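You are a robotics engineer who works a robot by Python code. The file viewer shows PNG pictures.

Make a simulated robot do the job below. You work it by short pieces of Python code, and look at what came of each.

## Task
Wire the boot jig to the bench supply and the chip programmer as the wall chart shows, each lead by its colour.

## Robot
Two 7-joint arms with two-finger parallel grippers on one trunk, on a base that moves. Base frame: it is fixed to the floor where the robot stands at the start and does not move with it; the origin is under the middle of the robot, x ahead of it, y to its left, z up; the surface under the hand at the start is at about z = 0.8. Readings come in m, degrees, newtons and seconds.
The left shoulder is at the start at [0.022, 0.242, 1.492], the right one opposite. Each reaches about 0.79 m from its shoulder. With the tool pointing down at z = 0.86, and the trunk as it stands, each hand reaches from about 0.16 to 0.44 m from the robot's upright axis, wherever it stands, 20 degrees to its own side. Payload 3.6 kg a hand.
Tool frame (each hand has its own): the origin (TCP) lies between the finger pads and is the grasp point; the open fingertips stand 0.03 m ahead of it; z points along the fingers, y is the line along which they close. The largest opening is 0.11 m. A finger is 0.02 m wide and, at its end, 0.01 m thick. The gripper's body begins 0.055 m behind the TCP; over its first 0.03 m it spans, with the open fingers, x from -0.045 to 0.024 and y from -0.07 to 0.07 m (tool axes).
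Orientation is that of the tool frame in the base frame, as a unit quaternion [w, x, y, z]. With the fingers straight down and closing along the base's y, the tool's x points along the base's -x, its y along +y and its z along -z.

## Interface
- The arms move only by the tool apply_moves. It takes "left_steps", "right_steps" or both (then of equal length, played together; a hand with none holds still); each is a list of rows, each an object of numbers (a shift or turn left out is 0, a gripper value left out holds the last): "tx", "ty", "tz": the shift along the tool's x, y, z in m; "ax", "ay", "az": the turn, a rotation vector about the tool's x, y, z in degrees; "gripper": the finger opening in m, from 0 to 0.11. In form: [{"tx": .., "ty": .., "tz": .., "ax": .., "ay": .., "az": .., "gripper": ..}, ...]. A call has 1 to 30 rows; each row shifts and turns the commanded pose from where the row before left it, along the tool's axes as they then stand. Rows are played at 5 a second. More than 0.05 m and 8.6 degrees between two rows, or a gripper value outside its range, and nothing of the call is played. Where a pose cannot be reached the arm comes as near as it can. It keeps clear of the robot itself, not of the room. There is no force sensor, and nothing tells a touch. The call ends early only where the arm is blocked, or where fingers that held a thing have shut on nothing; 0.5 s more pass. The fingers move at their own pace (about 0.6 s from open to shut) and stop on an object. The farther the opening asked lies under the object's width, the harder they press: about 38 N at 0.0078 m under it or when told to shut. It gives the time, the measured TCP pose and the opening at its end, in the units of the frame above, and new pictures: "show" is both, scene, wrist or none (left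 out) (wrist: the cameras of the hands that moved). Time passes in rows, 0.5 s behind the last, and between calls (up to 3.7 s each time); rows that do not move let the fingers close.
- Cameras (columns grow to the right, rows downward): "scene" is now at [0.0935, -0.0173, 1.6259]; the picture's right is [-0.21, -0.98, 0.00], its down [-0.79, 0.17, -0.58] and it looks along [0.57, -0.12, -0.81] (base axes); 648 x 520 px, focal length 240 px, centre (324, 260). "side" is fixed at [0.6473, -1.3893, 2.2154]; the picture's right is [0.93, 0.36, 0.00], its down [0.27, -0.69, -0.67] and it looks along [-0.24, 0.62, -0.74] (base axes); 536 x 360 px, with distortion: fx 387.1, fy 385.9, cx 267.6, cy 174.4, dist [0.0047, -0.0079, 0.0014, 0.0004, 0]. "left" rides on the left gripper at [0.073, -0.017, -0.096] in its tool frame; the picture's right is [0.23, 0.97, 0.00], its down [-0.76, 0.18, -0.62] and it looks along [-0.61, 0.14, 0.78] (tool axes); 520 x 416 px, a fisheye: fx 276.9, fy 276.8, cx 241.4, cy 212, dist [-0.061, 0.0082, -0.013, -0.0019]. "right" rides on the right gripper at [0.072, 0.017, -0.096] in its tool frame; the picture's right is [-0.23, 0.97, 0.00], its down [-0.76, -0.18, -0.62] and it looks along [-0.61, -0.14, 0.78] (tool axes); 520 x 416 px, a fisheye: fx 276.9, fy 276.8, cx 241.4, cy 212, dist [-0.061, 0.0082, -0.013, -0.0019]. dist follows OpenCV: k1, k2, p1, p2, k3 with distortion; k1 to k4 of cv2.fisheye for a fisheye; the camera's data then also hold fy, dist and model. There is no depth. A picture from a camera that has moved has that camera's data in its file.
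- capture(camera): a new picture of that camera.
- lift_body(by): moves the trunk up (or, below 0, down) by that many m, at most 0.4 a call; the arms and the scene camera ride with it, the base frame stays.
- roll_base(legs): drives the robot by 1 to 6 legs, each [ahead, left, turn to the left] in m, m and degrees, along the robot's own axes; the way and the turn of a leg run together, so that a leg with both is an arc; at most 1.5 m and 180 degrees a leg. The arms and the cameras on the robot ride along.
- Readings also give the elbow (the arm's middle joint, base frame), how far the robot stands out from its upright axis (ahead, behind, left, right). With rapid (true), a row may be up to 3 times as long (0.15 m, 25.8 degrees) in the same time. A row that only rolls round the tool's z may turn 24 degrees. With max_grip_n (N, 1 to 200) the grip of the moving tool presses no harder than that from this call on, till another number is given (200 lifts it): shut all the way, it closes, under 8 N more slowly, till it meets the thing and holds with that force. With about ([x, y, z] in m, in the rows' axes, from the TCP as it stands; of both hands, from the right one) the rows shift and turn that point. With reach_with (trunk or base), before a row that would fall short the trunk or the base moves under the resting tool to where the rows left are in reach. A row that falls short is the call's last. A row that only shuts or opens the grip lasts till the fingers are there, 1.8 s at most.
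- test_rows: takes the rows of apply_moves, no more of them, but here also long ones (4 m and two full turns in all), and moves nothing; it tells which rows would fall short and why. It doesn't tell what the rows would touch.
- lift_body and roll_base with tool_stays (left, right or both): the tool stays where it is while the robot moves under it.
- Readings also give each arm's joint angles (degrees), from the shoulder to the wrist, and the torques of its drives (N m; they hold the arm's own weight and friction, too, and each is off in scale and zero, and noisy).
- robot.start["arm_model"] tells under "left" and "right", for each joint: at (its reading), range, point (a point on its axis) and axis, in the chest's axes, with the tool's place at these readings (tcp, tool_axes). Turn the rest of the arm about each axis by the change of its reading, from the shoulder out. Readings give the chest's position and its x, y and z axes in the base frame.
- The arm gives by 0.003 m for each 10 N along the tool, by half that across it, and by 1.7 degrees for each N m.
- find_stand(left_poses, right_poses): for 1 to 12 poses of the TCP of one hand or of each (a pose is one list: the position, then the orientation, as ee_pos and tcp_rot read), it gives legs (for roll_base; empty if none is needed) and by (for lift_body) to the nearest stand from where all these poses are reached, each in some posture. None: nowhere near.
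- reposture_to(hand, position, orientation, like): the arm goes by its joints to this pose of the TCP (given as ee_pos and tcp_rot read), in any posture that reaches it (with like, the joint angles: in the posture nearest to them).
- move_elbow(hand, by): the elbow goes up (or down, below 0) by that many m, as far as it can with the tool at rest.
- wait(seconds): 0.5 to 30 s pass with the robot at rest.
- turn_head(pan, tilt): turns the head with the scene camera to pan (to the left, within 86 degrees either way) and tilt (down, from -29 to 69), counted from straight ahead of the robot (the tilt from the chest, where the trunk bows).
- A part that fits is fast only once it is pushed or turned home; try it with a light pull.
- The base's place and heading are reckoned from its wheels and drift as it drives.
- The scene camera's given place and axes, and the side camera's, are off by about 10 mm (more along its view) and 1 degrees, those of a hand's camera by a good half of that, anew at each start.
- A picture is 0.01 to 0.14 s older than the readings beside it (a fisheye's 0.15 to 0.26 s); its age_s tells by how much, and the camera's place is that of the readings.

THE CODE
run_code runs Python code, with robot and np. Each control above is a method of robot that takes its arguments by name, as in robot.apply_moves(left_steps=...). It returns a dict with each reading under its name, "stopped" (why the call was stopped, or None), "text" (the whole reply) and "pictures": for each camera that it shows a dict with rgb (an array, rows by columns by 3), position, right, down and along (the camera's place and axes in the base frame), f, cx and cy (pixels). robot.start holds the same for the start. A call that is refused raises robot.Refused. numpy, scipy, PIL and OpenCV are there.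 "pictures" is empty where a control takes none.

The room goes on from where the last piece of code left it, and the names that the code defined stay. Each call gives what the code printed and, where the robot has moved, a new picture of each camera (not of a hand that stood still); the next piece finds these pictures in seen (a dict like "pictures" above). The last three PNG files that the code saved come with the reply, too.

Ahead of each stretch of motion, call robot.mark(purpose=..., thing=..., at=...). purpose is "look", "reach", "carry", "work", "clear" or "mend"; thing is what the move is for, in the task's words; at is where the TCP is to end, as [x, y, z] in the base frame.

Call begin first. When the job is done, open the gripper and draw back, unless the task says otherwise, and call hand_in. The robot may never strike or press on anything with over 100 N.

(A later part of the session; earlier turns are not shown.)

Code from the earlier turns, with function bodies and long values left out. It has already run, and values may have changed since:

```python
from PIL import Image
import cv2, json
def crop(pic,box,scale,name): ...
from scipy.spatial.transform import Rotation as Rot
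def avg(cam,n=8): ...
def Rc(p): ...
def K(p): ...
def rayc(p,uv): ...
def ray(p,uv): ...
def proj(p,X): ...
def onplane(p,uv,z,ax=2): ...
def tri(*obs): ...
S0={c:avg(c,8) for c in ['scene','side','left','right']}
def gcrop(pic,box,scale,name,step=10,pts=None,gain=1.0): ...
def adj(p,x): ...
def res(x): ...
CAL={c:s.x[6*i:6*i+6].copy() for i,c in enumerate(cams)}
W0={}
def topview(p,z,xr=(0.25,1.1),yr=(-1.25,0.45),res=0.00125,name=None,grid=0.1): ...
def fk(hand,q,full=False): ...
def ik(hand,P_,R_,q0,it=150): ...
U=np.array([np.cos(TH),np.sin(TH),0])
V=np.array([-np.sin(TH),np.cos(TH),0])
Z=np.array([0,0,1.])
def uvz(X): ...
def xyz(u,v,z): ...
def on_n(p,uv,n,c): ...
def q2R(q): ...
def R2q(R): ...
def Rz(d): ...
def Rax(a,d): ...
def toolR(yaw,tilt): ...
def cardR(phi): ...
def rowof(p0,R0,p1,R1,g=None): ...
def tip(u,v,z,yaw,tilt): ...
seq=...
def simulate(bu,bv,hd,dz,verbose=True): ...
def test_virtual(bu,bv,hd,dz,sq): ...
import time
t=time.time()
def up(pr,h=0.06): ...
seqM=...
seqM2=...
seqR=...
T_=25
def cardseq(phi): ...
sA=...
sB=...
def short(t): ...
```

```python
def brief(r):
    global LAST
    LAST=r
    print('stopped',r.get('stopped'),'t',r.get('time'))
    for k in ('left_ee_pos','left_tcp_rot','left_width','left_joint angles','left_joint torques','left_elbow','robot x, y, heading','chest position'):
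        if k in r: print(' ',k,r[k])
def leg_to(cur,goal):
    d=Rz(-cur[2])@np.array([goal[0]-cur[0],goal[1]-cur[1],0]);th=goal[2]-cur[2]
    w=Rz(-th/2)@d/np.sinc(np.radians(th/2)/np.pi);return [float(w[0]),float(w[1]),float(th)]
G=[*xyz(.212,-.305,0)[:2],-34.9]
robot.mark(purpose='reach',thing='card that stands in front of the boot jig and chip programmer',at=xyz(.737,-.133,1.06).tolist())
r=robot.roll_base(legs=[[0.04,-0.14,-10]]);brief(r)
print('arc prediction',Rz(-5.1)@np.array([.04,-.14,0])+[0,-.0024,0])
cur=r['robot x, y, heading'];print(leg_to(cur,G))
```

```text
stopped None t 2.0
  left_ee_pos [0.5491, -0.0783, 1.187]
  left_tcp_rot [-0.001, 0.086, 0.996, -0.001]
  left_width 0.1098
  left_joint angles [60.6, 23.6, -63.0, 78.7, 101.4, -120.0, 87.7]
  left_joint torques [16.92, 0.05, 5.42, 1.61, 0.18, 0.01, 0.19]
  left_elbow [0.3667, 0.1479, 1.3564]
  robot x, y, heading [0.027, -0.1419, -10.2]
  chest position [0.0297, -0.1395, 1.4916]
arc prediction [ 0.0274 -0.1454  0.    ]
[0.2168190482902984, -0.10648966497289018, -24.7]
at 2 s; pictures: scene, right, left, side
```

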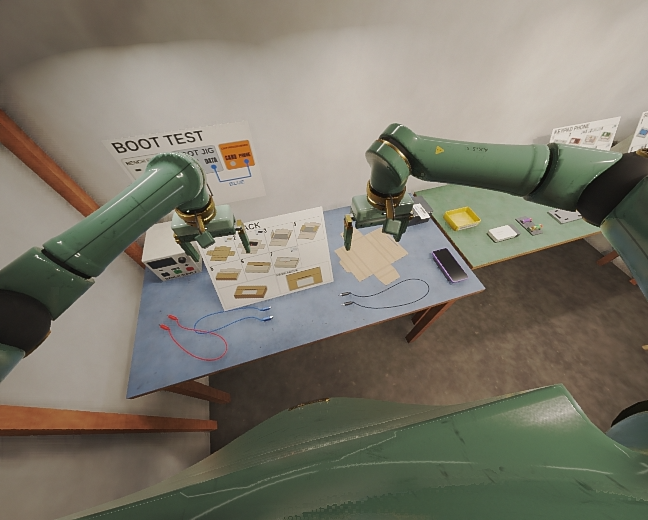

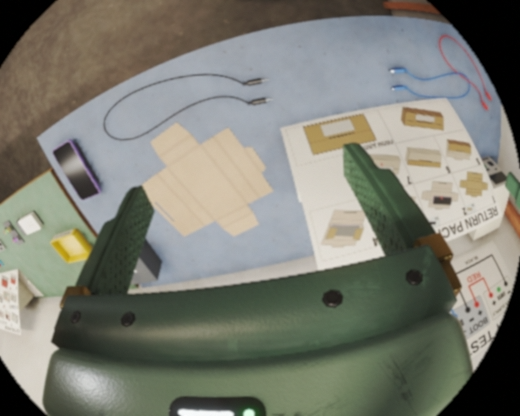

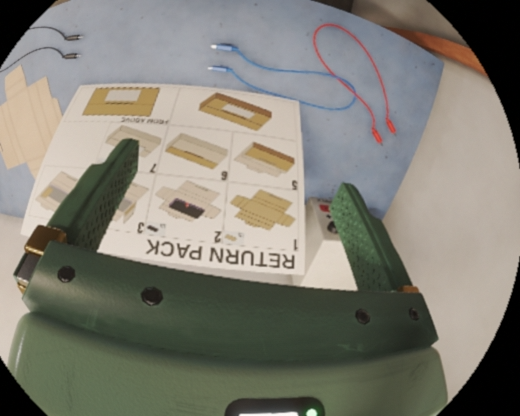

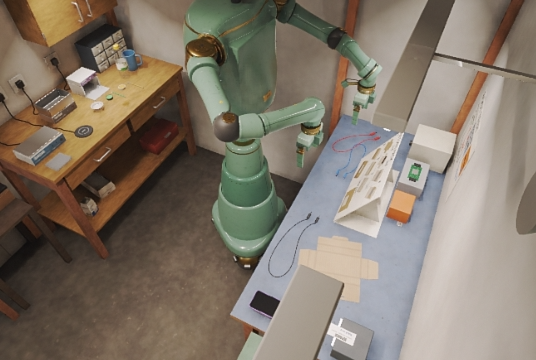

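```python
S1={c:avg(c,4) for c in ['scene','left','right']}
r=robot.roll_base(legs=[leg_to(cur,G)]);brief(r)
S2={c:avg(c,4) for c in ['scene','left','right','side']}
kp=['cBL','cBR','rA','rB','bA','bC','k1','k2','sRed','sBlk','tFL']
W0['cTL']=xyz(.739,.0763,1.063);W0['cTR']=xyz(.739,-.3428,1.063);kp+=['cTL','cTR']
gcrop(S2['left'],(0,0,520,300),2.6,'a.png',20,proj(adj(S2['left'],CAL['left']),[W0[k] for k in kp]))
gcrop(S2['scene'],(0,150,400,450),3.4,'b.png',20,proj(adj(S2['scene'],CAL['scene']),[W0[k] for k in kp]))
gcrop(S1['left'],(0,0,520,300),2.6,'c.png',20,proj(adj(S1['left'],CAL['left']),[W0[k] for k in kp]))
```

```text
stopped None t 5.7
  left_ee_pos [0.6886, -0.4797, 1.1875]
  left_tcp_rot [-0.001, 0.299, 0.954, 0.001]
  left_width 0.1098
  left_joint angles [60.6, 23.6, -63.0, 78.7, 101.4, -120.0, 87.7]
  left_joint torques [17.05, 0.35, 5.22, 1.6, 0.18, -0.14, 0.18]
  left_elbow [0.6186, -0.198, 1.3551]
  robot x, y, heading [0.1857, -0.317, -35.2]
  chest position [0.1927, -0.3188, 1.4914]
at 6 s; pictures: scene, right, left, side, a.png, b.png, c.png
```

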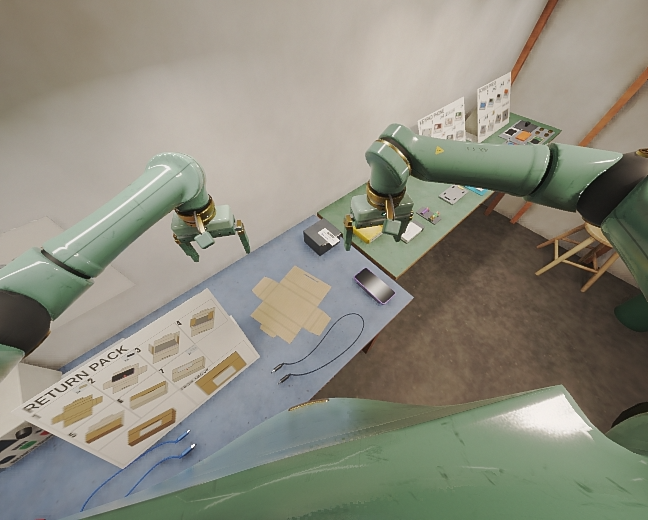

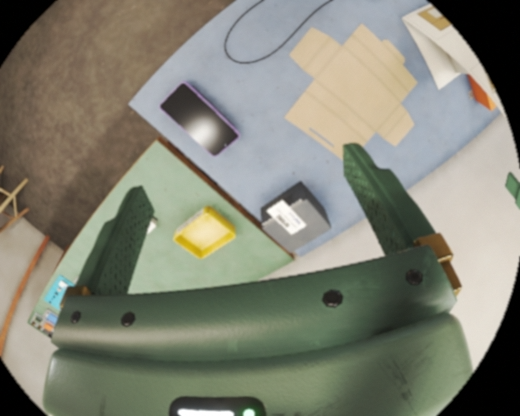

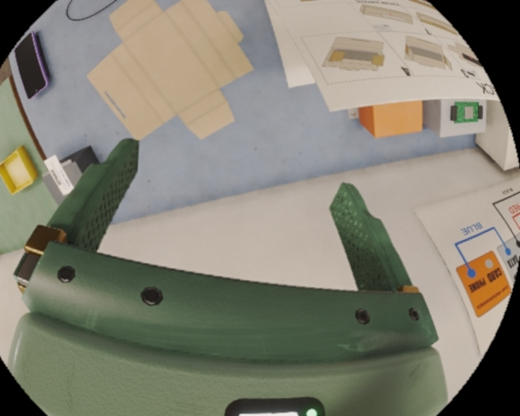

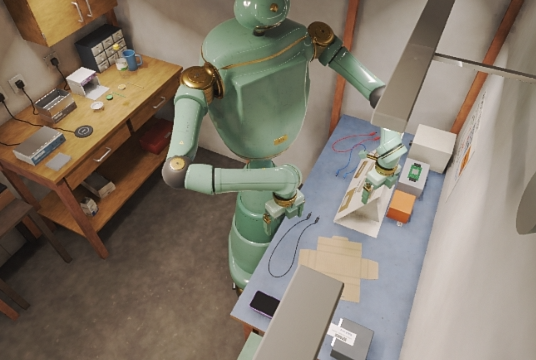

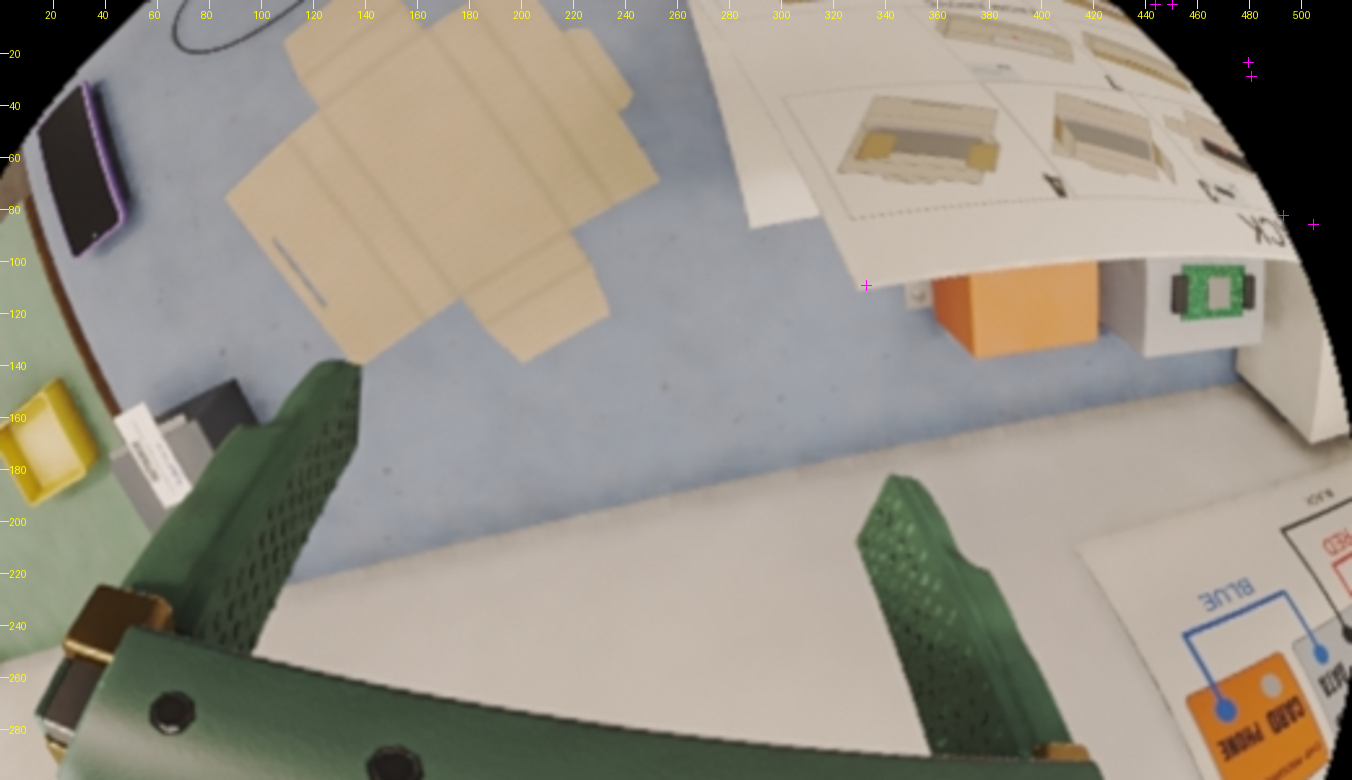

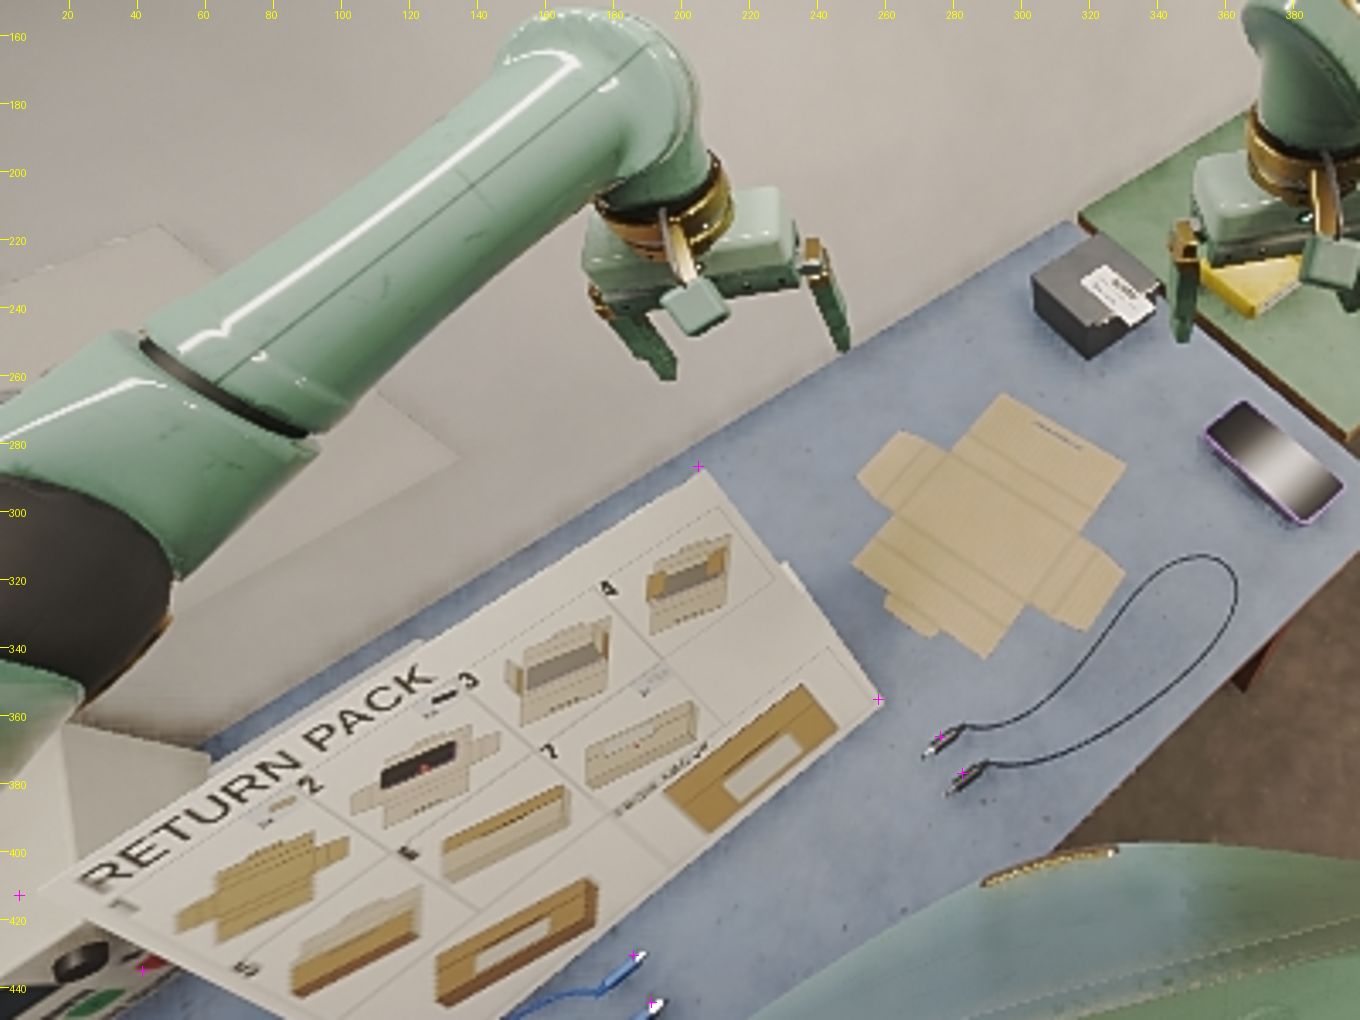

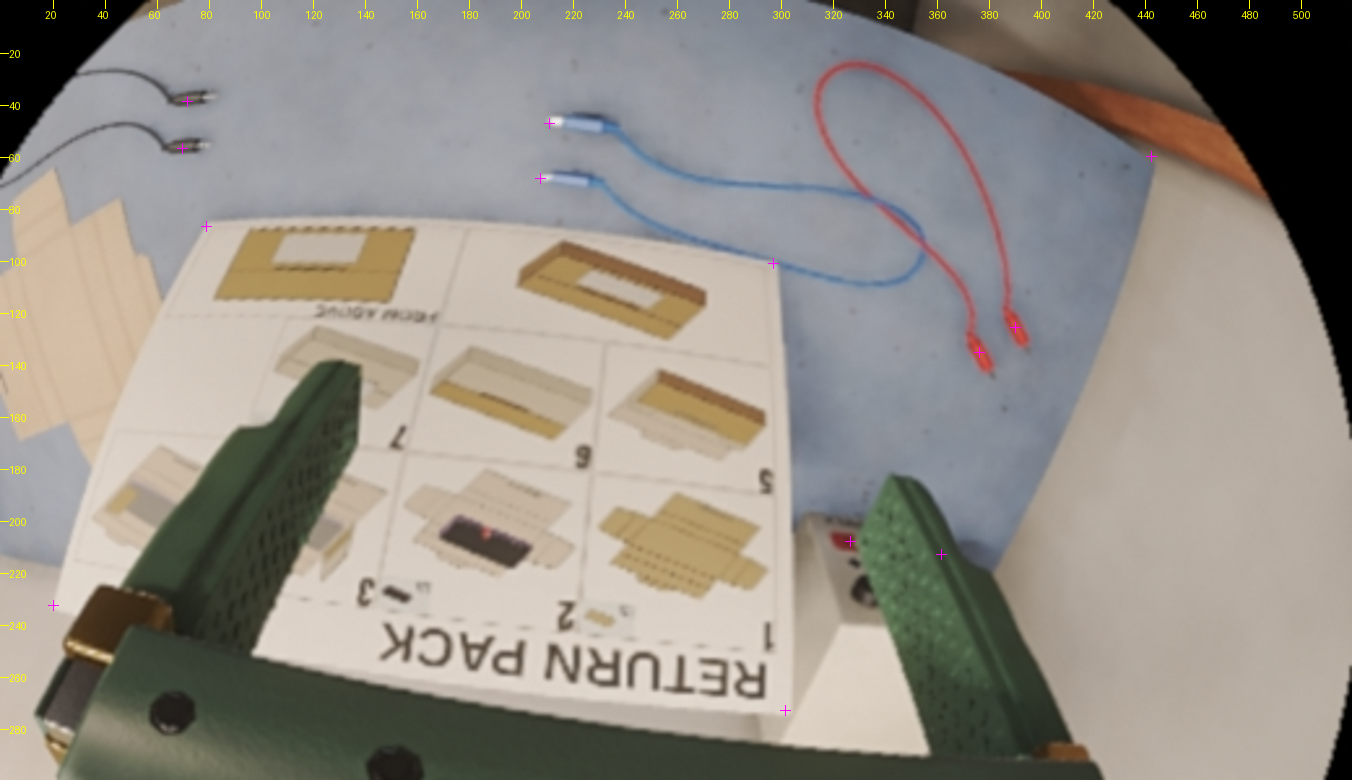

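```python
from scipy.interpolate import CubicSpline, PchipInterpolator
from scipy.spatial.transform import RotationSpline, Slerp
def meas(r,hand='left'): return np.array(r[hand+'_ee_pos'],float),q2R(r[hand+'_tcp_rot'])
CMD={'left':meas(LAST),'right':meas(LAST,'right')};GR={'left':0.11,'right':0.11}
def plan(wps,g=None,vmax=0.04,wmax=7.5,hand='left',blend=0.04,gspan=(0,0.8),ease=True):
    # polyline through the waypoints with rounded corners, eased at both ends
    Ps=[CMD[hand][0]]+[np.array(w[0],float) for w in wps];Rs=[CMD[hand][1]]+[w[1] for w in wps]
    L=[max(np.linalg.norm(Ps[i+1]-Ps[i])/vmax,np.degrees(Rot.from_matrix(Rs[i].T@Rs[i+1]).magnitude())/wmax,1e-3) for i in range(len(wps))]
    S=np.r_[0,np.cumsum(L)];sl=Slerp(S,Rot.from_matrix(Rs));Pa=np.array(Ps)
    def at(s):
        s=float(np.clip(s,0,S[-1]));return np.array([np.interp(s,S,Pa[:,k]) for k in range(3)]),sl(s)
    def mix(a,b,t): return a[0]+(b[0]-a[0])*t,a[1]*Rot.from_rotvec((a[1].inv()*b[1]).as_rotvec()*t)
    def ev(s):
        for i in range(1,len(S)-1):
            h=min(blend/vmax,L[i-1]/2,L[i]/2)
            if abs(s-S[i])<h:
                t=(s-S[i]+h)/(2*h);c=at(S[i]);return mix(mix(at(S[i]-h),c,t),mix(c,at(S[i]+h),t),t)
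        return at(s)
    n=1
    while True:
        w=np.array([min(1,(i+1)/3+0.05,(n-i)/3+0.05) if ease else 1 for i in range(n)])
        if w.sum()>=S[-1]-1e-9:break
        n+=1
    ss=np.cumsum(w)/w.sum();rows=[];p,R=CMD[hand];path=[]
    for s_ in ss:
        p1,r1=ev(s_*S[-1]);R1=r1.as_matrix()
        gg=None if g is None else GR[hand]+(g-GR[hand])*float(np.clip((s_-gspan[0])/(gspan[1]-gspan[0]),0,1))
        rows.append(rowof(p,R,p1,R1,gg));p,R=p1,R1;path.append((p,R))
    return rows,path
def err(r,hand='left'):
    p,R=meas(r,hand);return uvz(p-CMD[hand][0])*1000,uvz(np.degrees(Rot.from_matrix(R@CMD[hand][1].T).as_rotvec()))
def go(wps,g=None,hand='left',test=True,kw={},**k):
    rows,path=plan(wps,g,hand=hand,**k)
    assert len(rows)<=30,len(rows)
    if test:
        t=robot.test_rows(**{hand+'_steps':rows})['text']
        if 'every row is in reach' not in t: raise RuntimeError('not played: '+t)
    r=robot.apply_moves(**{hand+'_steps':rows},**kw)
    CMD[hand]=path[-1]
    if g is not None:GR[hand]=g
    brief(r);print('  rows',len(rows),'tcp uvz',uvz(meas(r,hand)[0]),'err mm/deg',*err(r,hand))
    if r.get('stopped'): print(r['text'])
    return r
RC=cardR(22);CA=xyz(.739,-.136,1.060)
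wp=[(CA-0.10*RC[:,2]-0.06*V,RC),(CA-0.055*RC[:,2],RC)]
rows,path=plan(wp,0.04);print(len(rows),robot.test_rows(left_steps=rows)['text'])
for p,R in path: print(uvz(p+0.03*R[:,2]))
```

```text
12 every row is in reach
[ 0.7292 -0.4084  1.1554]
[ 0.7333 -0.3883  1.1516]
[ 0.7387 -0.3602  1.1465]
[ 0.744  -0.3319  1.1415]
[ 0.7491 -0.3035  1.1366]
[ 0.7541 -0.2748  1.132 ]
[ 0.759  -0.2459  1.1274]
[ 0.7639 -0.2167  1.123 ]
[ 0.7685 -0.1872  1.1185]
[ 0.765  -0.158   1.1056]
[ 0.7559 -0.1376  1.0892]
[ 0.7506 -0.1266  1.0801]
at 6 s; pictures: scene, side
```

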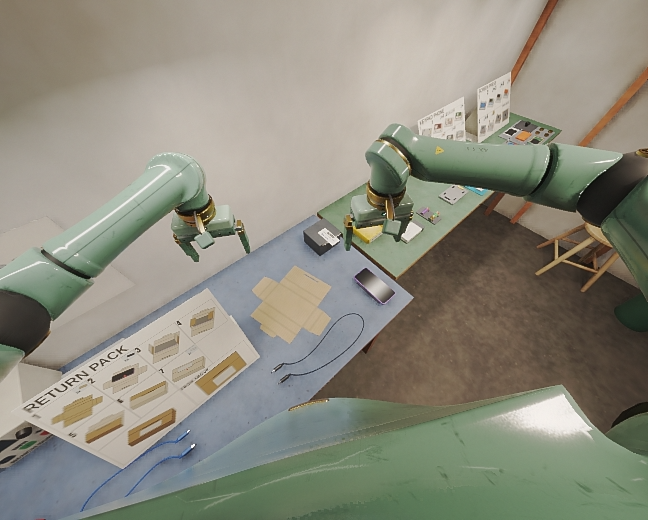

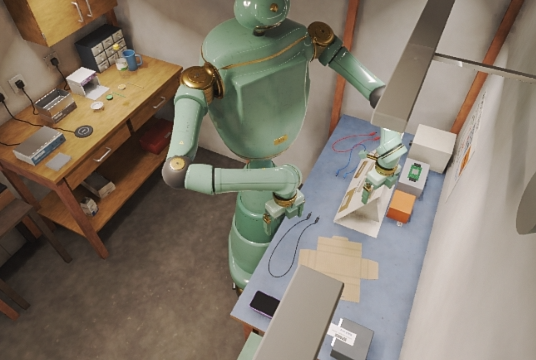

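```python
robot.mark(purpose='reach',thing='card that stands in front of the boot jig and chip programmer',at=CA.tolist())
r=go(wp,0.04)
r=robot.lift_body(by=-0.18,tool_stays='left');brief(r);print(err(r));print(r['text'])
r=robot.turn_head(pan=50,tilt=50)
S3={c:avg(c,4) for c in ['scene','left','right','side']}
edge=[xyz(.739,v,1.063) for v in np.linspace(-.3428,.0763,22)]+[W0['cBR'],W0['cBL']]
gcrop(S3['left'],(0,0,520,300),2.6,'a.png',20,proj(adj(S3['left'],CAL['left']),edge))
gcrop(S3['scene'],(120,60,600,420),2.8,'b.png',20,proj(adj(S3['scene'],CAL['scene']),edge))
```

```text
stopped None t 8.5
  left_ee_pos [0.7526, -0.181, 1.1025]
  left_tcp_rot [-0.061, 0.665, 0.678, -0.308]
  left_width 0.0401
  left_joint angles [31.6, 51.5, -31.4, 58.5, 131.6, -119.5, -22.6]
  left_joint torques [11.6, 9.48, 4.15, 1.24, 0.56, 0.0, 0.21]
  left_elbow [0.584, -0.0088, 1.3241]
  robot x, y, heading [0.1856, -0.3169, -35.2]
  chest position [0.1924, -0.3187, 1.4921]
  rows 12 tcp uvz [ 0.7653 -0.1161  1.1025] err mm/deg [ 0.8124 -0.6571 -1.6631] [-0.1252 -0.0971  0.0986]
stopped None t 11.8
  left_ee_pos [0.7523, -0.1814, 1.1029]
  left_tcp_rot [-0.061, 0.665, 0.678, -0.307]
  left_width 0.0401
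  left_joint angles [43.9, 71.1, -35.2, 83.3, 158.3, -130.7, 3.7]
  left_joint torques [10.3, 8.53, 6.01, -0.26, 0.66, 0.15, 0.16]
  left_elbow [0.6053, 0.0451, 1.2395]
  robot x, y, heading [0.1856, -0.3169, -35.2]
  chest position [0.2066, -0.3293, 1.3129]
(array([ 0.5476, -1.0812, -1.2631]), array([-0.0414, -0.1665,  0.0914]))
time: 11.8
left_ee_pos: [0.7523, -0.1814, 1.1029]
left_tcp_rot: [-0.061, 0.665, 0.678, -0.307]
left_width: 0.0401
left_joint angles: [43.9, 71.1, -35.2, 83.3, 158.3, -130.7, 3.7]
left_joint torques: [10.3, 8.53, 6.01, -0.26, 0.66, 0.15, 0.16]
left_elbow: [0.6053, 0.0451, 1.2395]
right_ee_pos: [0.4292, -0.7289, 1.0404]
right_tcp_rot: [0.0, 0.299, 0.954, 0.0]
right_width: 0.1098
right_joint angles: [90.4, 44.6, -101.4, 107.5, -123.9, 93.0, -144.0]
right_joint torques: [15.17, -1.72, 6.78, 0.29, -0.12, 0.01, 0.25]
right_elbow: [0.1721, -0.8407, 1.295]
trunk travel left (down, up): [-0.425, 0.338]
robot x, y, heading: [0.1856, -0.3169, -35.2]
stands out: [0.491, 0.315, 0.608, 0.509]
chest position: [0.2066, -0.3293, 1.3129]
chest axes: [[0.8195, -0.5702, -0.0582], [0.5711, 0.8208, -0.0001], [0.0478, -0.0331, 0.9983]]
head pan, tilt: [-12.2, 54.3]
at 14 s; pictures: scene, right, left, side, a.png, b.png
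```

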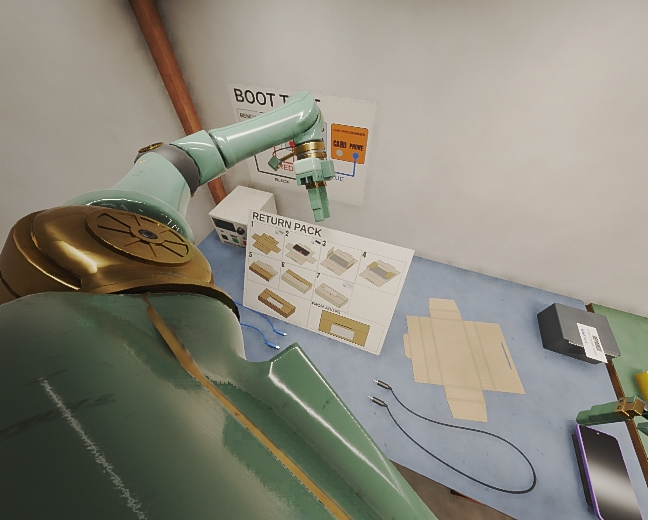

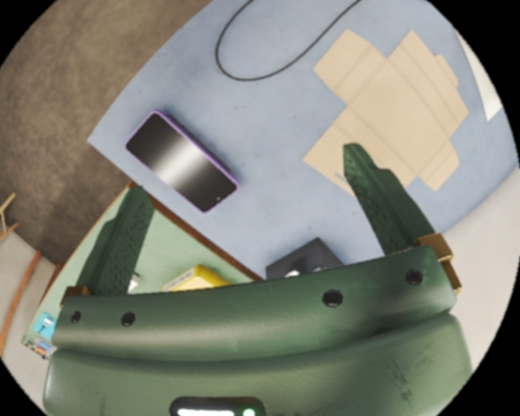

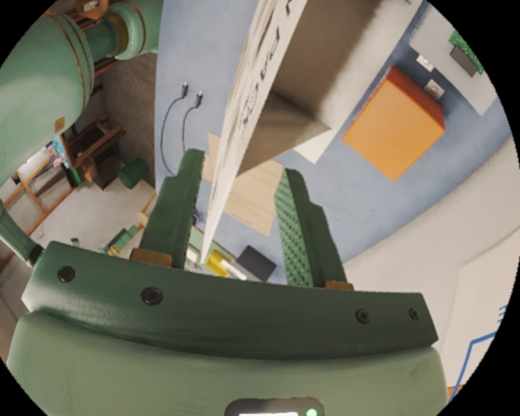

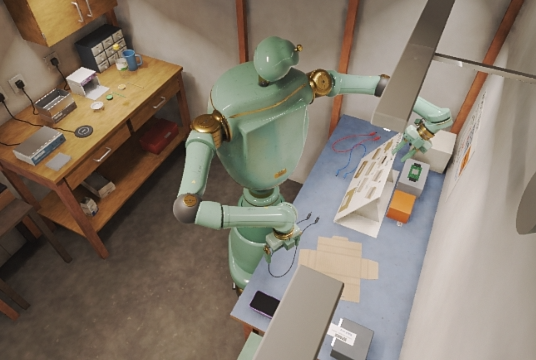

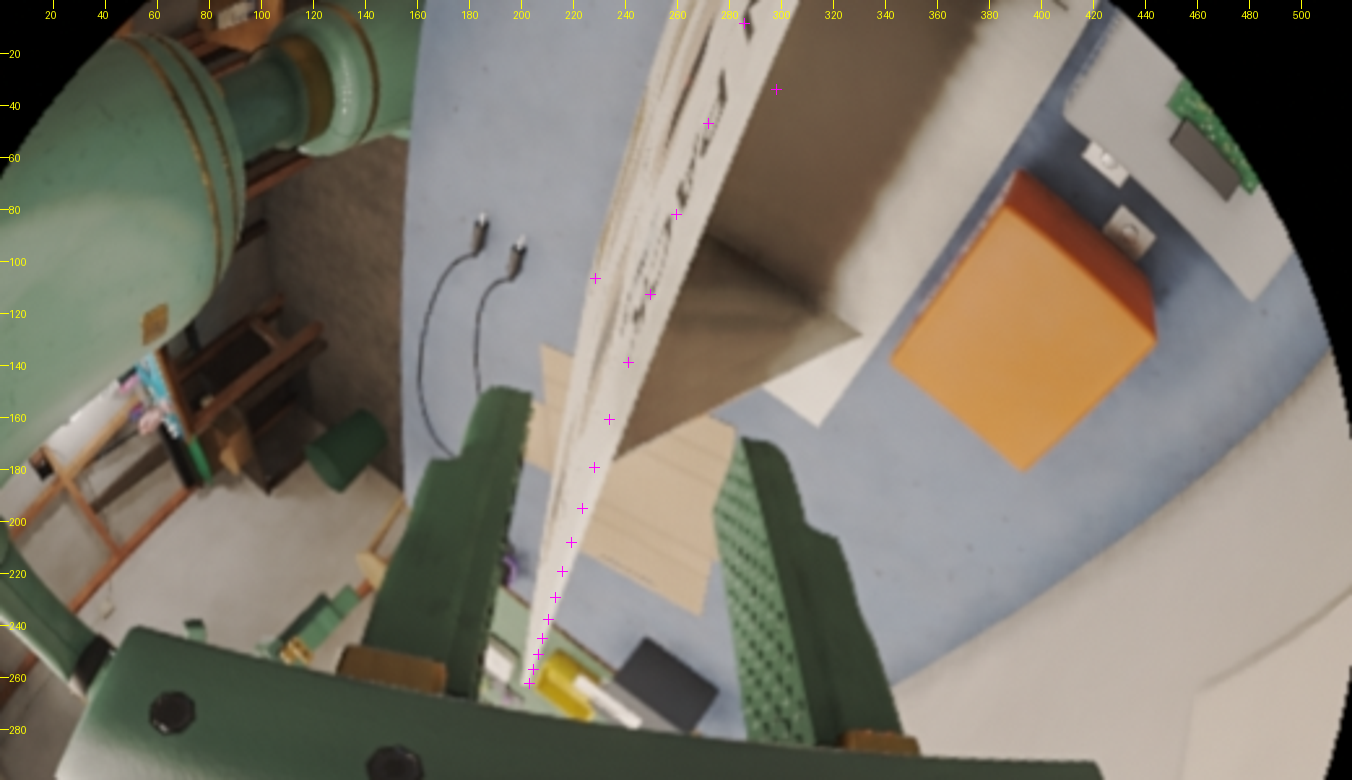

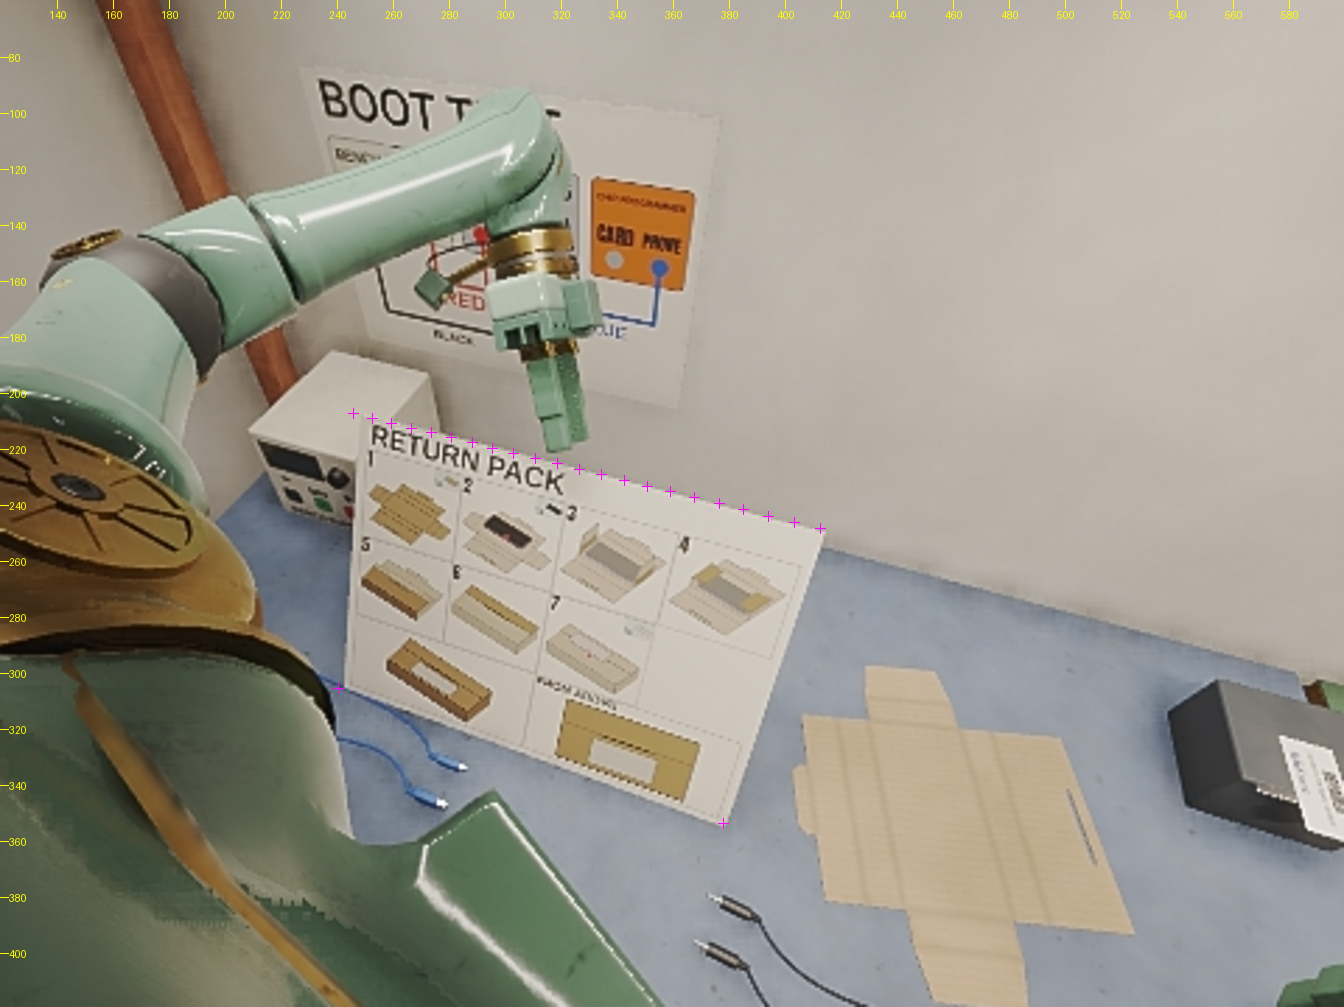

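```python
print(S3['left']['reading'].keys())
p,R=meas(r)
c=S3['left'];Tc_t=R.T@(c['position']-p);Tc_R=R.T@Rc(c);print(Tc_t,Tc_R)
p0,R0=meas(robot.start);c0=S0['left'];print(R0.T@(c0['position']-p0),R0.T@Rc(c0))
for cal in (np.zeros(6),CAL['left']):
    ca=adj(c,cal)
    print(proj(ca,[p+R@np.array([0.01,y,0.03]) for y in (-0.055,-0.02,0.02,0.055)]))
    upd=0.5*U+0.866*Z
    e=on_n(ca,[(306,0),(270,88),(236,176),(215,236)],upd,xyz(.739,0,1.063)@upd);print((e-p)@R,uvz(e))
gcrop(S3['left'],(170,120,330,280),6,'a.png',10)
```

```text
dict_keys(['stopped', 'text', 'taken'])
[ 0.0721 -0.0181 -0.095 ] [[ 0.2254 -0.7618 -0.6073]
 [ 0.9743  0.1754  0.1416]
 [-0.0014 -0.6236  0.7818]]
[ 0.0737 -0.0174 -0.0951] [[ 0.2276 -0.7617 -0.6067]
 [ 0.9737  0.1769  0.1433]
 [-0.0018 -0.6234  0.7819]]
[[143.1957 139.354 ]
 [209.4173 150.2167]
 [285.588  165.957 ]
 [343.3125 180.2336]]
[[ 0.0927  0.0022  0.0135]
 [ 0.0478  0.0012  0.0317]
 [-0.0191 -0.0004  0.0588]
 [-0.1102 -0.0015  0.0958]] [[ 0.7433 -0.0356  1.0605]
 [ 0.7425 -0.0841  1.061 ]
 [ 0.7412 -0.1562  1.0617]
 [ 0.7403 -0.2546  1.0622]]
[[140.767  137.042 ]
 [207.0893 147.9173]
 [283.6324 163.8517]
 [341.7411 178.4005]]
[[ 0.0918  0.0032  0.0138]
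 [ 0.0467  0.0025  0.0321]
 [-0.0206  0.0013  0.0594]
 [-0.1128  0.0007  0.0968]] [[ 0.7442 -0.0366  1.06  ]
 [ 0.7436 -0.0852  1.0603]
 [ 0.7426 -0.1579  1.0609]
 [ 0.7422 -0.2574  1.0611]]
at 14 s; pictures: a.png
```

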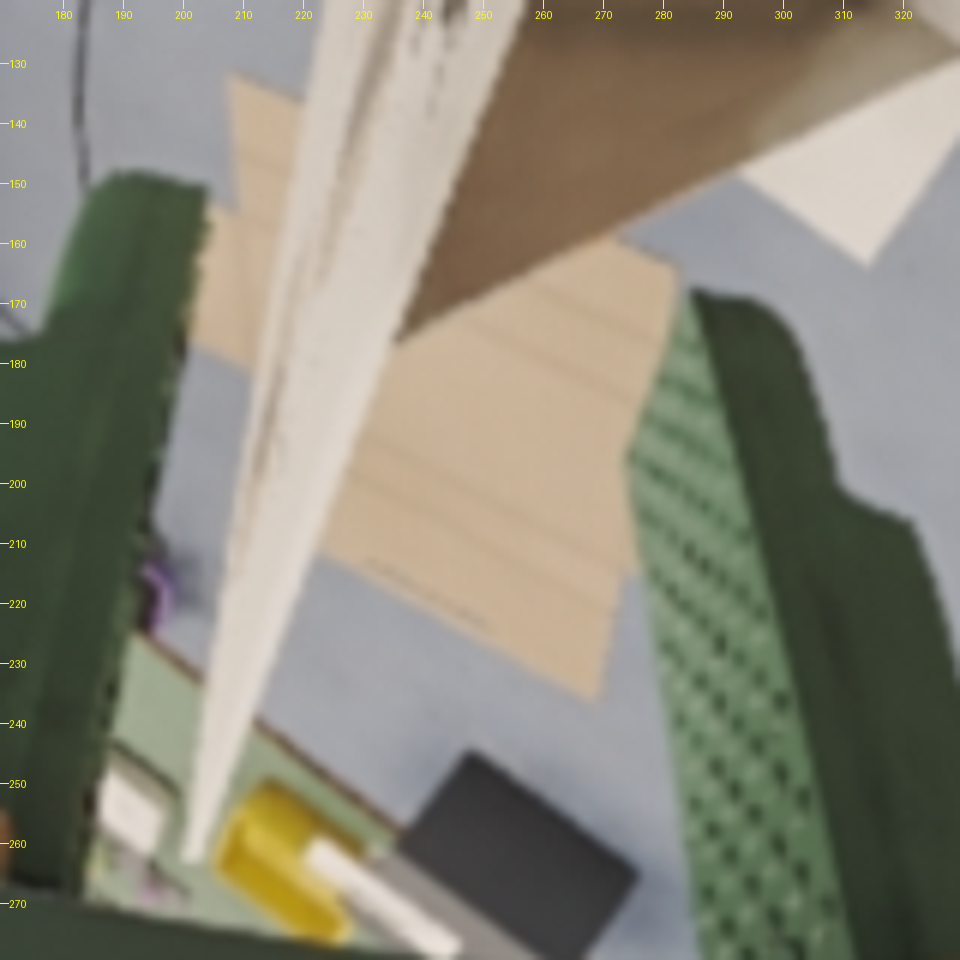

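```python
CA2=CA+0.002*RC[:,2]
r=go([(CA2,RC)],0.025,vmax=0.025)
def grip(g,hand='left',n=None):
    kw={} if n is None else {'max_grip_n':n}
    r=robot.apply_moves(**{hand+'_steps':[{'gripper':g}]},**kw);GR[hand]=g;brief(r);print('  err',*err(r,hand));return r
r=grip(0.0)
a0=avg('scene',4);l0=avg('left',2)
robot.mark(purpose='carry',thing='card, aside from the sockets',at=(CA2-0.362*V).tolist())
r=go([(CA2+0.007*Z,RC)],vmax=0.005)
a1=avg('scene',4);l1=avg('left',2)
i0=gcrop(a0,(230,190,430,370),3.4,'a.png',20);i1=gcrop(a1,(230,190,430,370),3.4,'a.png',20)
def hcat(ims,name):
    W=sum(i.width for i in ims);H=max(i.height for i in ims);o=Image.new('RGB',(W,H));x=0
    for i in ims:o.paste(i,(x,0));x+=i.width
    o.save(name)
hcat([i0,i1],'a.png')
g=lambda a,b:cv2.cvtColor(a['rgbf'],cv2.COLOR_RGB2GRAY)[b[1]:b[3],b[0]:b[2]].copy()
for b in [(255,235,385,315),(400,295,530,425)]:
    print(cv2.phaseCorrelate(g(a0,b),g(a1,b),cv2.createHanningWindow((b[2]-b[0],b[3]-b[1]),cv2.CV_32F)))
```

```text
stopped None t 14.9
  left_ee_pos [0.7248, -0.2008, 1.0574]
  left_tcp_rot [-0.063, 0.666, 0.677, -0.307]
  left_width 0.0251
  left_joint angles [34.1, 69.8, -32.5, 89.3, 148.9, -118.7, -2.0]
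  left_joint torques [10.07, 10.14, 6.32, 0.67, 0.63, 0.14, 0.16]
  left_elbow [0.5944, 0.0456, 1.2216]
  robot x, y, heading [0.1856, -0.3169, -35.2]
  chest position [0.2066, -0.3294, 1.3129]
  rows 5 tcp uvz [ 0.7393 -0.1382  1.0574] err mm/deg [ 1.23   -1.4067 -0.9941] [ 0.0574 -0.0303 -0.1329]
stopped None t 15.4
  left_ee_pos [0.7256, -0.1995, 1.0585]
  left_tcp_rot [-0.061, 0.667, 0.675, -0.31]
  left_width 0.0026
  left_joint angles [34.0, 70.0, -32.4, 89.2, 149.3, -118.8, -2.4]
  left_joint torques [10.6, 9.34, 5.89, -0.23, 0.59, 0.13, 0.38]
  left_elbow [0.5955, 0.0474, 1.2207]
  robot x, y, heading [0.1856, -0.3169, -35.2]
  chest position [0.2065, -0.3291, 1.3129]
  err [ 1.916  -0.0432  0.1059] [-0.4084 -0.0176 -0.271 ]
stopped None t 16.5
  left_ee_pos [0.7253, -0.2009, 1.0632]
  left_tcp_rot [-0.061, 0.666, 0.677, -0.306]
  left_width 0.0026
  left_joint angles [34.7, 70.4, -32.5, 89.9, 149.6, -119.0, -1.3]
  left_joint torques [11.68, 10.0, 6.69, 0.84, 1.15, 0.17, 0.29]
  left_elbow [0.5953, 0.0468, 1.2242]
  robot x, y, heading [0.1856, -0.3169, -35.2]
  chest position [0.2068, -0.3293, 1.3129]
  rows 3 tcp uvz [ 0.7398 -0.1382  1.0632] err mm/deg [ 1.7367 -1.4637 -2.1941] [ 0.0026 -0.2675 -0.0696]
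((0.6477053898148881, -1.5697616055152395), 0.96092338403066)
((0.43115855541415726, 0.5008315418774174), 0.9716772774904353)
at 16 s; pictures: scene, left, side, a.png
```

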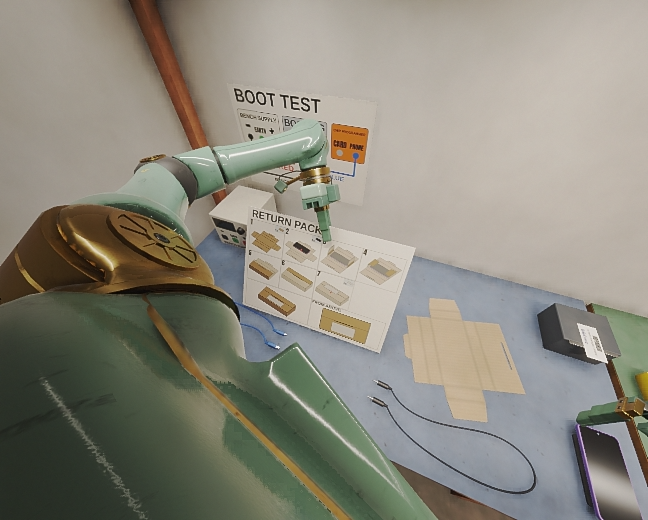

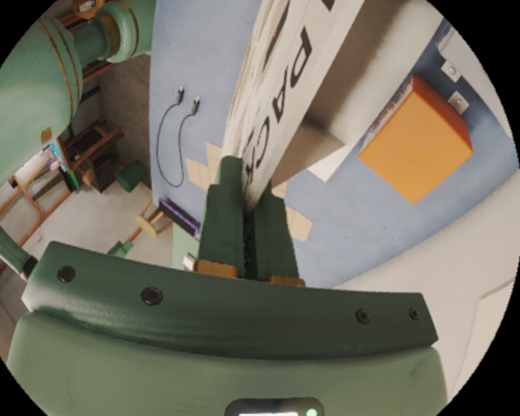

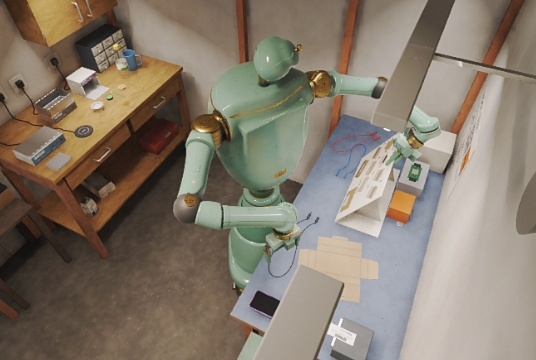

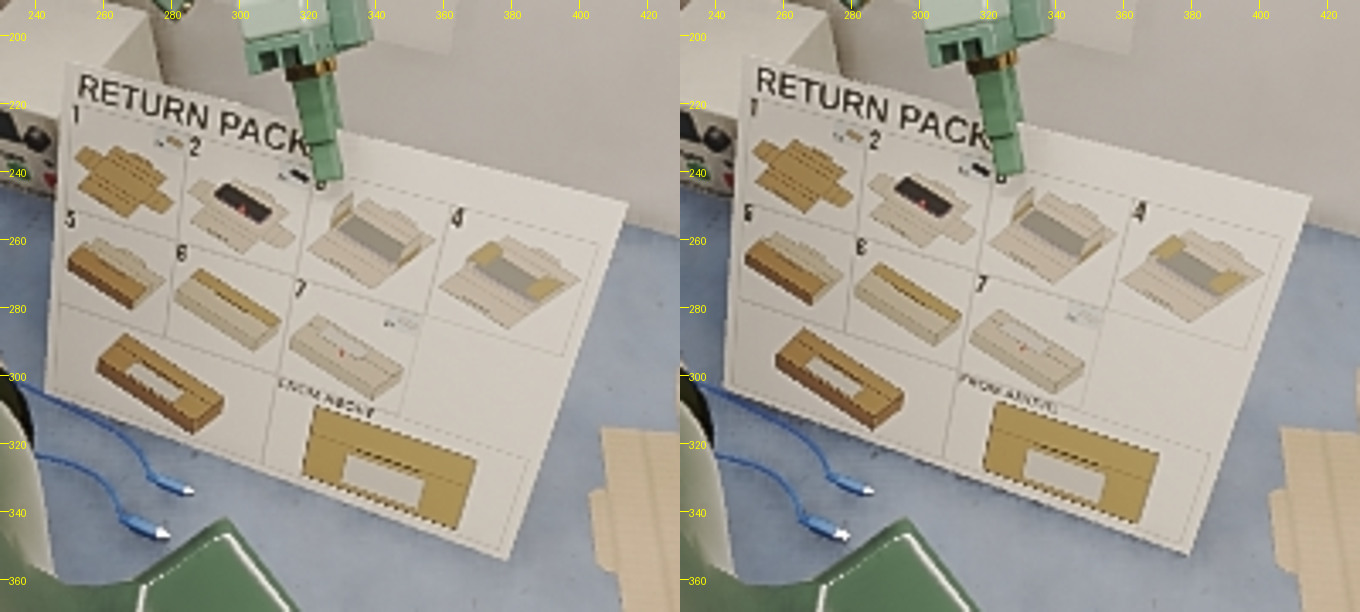

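```python
cs=adj(a1,CAL['scene'])
print('printer foot',uvz(onplane(cs,[(543,347)],0.802)),'phone',uvz(onplane(cs,[(578,425)],0.81)),'blank',uvz(onplane(cs,[(407,316),(414,382),(525,393),(498,324),(429,298)],0.802)))
print('card',uvz(onplane(adj(S3['scene'],CAL['scene']),[(243,305),(378,354)],0.804)))
for du,dv in [(0.025,-.375),(0.02,-.365),(0.01,-.365),(0.0,-.36)]:
    PK=CA2+du*U+dv*V+0.002*Z
    wp=[(CA2+0.035*Z-0.012*U,RC),(CA2+0.035*Z-0.012*U-0.31*V,RC),(PK+0.03*Z,RC),(PK,RC)]
    rows,path=plan(wp,vmax=0.03);print(du,dv,len(rows),short(robot.test_rows(left_steps=rows+[dict(tz=-0.05)])['text']))
```

```text
printer foot [[ 0.7615 -0.7571  0.802 ]] phone [[ 0.5869 -0.788   0.81  ]] blank [[ 0.7287 -0.4006  0.802 ]
 [ 0.5545 -0.4405  0.802 ]
 [ 0.621  -0.6936  0.802 ]
 [ 0.7926 -0.6494  0.802 ]
 [ 0.8138 -0.4565  0.802 ]]
card [[ 0.5945  0.0711  0.804 ]
 [ 0.5902 -0.343   0.804 ]]
0.025 -0.375 17 every row is in reach
0.02 -0.365 17 every row is in reach
0.01 -0.365 17 every row is in reach
0.0 -0.36 16 every row is in reach
at 16 s; pictures: scene, side
```

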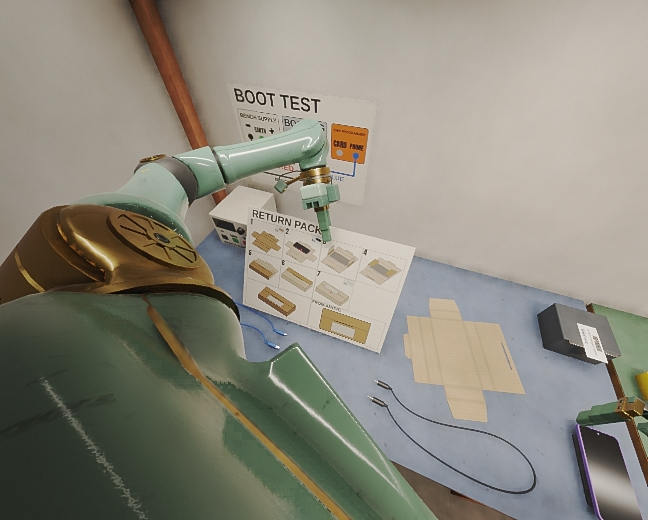

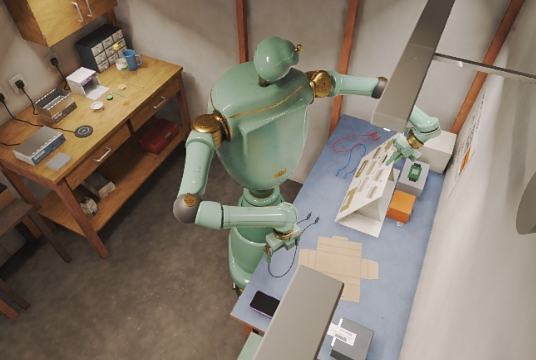

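```python
PK=CA2+0.025*U-0.375*V+0.0025*Z
robot.mark(purpose='carry',thing='card, aside from the sockets',at=PK.tolist())
wp=[(CA2+0.035*Z-0.012*U-0.01*V,RC),(CA2+0.035*Z-0.012*U-0.32*V,RC),(PK+0.028*Z,RC),(PK,RC)]
r=go(wp,vmax=0.025)
S4={c:avg(c,6) for c in ['scene','left','right','side']}
gcrop(S4['scene'],(200,180,400,370),6,'a.png',10)
gcrop(S4['side'],(280,150,440,330),5,'b.png',10)
```

```text
stopped None t 21.5
  left_ee_pos [0.7158, -0.5761, 1.0604]
  left_tcp_rot [-0.061, 0.665, 0.678, -0.308]
  left_width 0.0026
  left_joint angles [71.9, 8.2, -46.9, 36.4, 121.2, -115.9, 5.5]
  left_joint torques [20.23, -0.14, 2.83, 3.5, 1.05, 0.4, 0.26]
  left_elbow [0.6176, -0.294, 1.2136]
  robot x, y, heading [0.1856, -0.3169, -35.2]
  chest position [0.2084, -0.3298, 1.3117]
  rows 20 tcp uvz [ 0.7624 -0.5129  1.0604] err mm/deg [-0.6802 -1.1039 -0.4941] [-0.1252 -0.0971  0.0986]
at 22 s; pictures: scene, left, side, a.png, b.png
```

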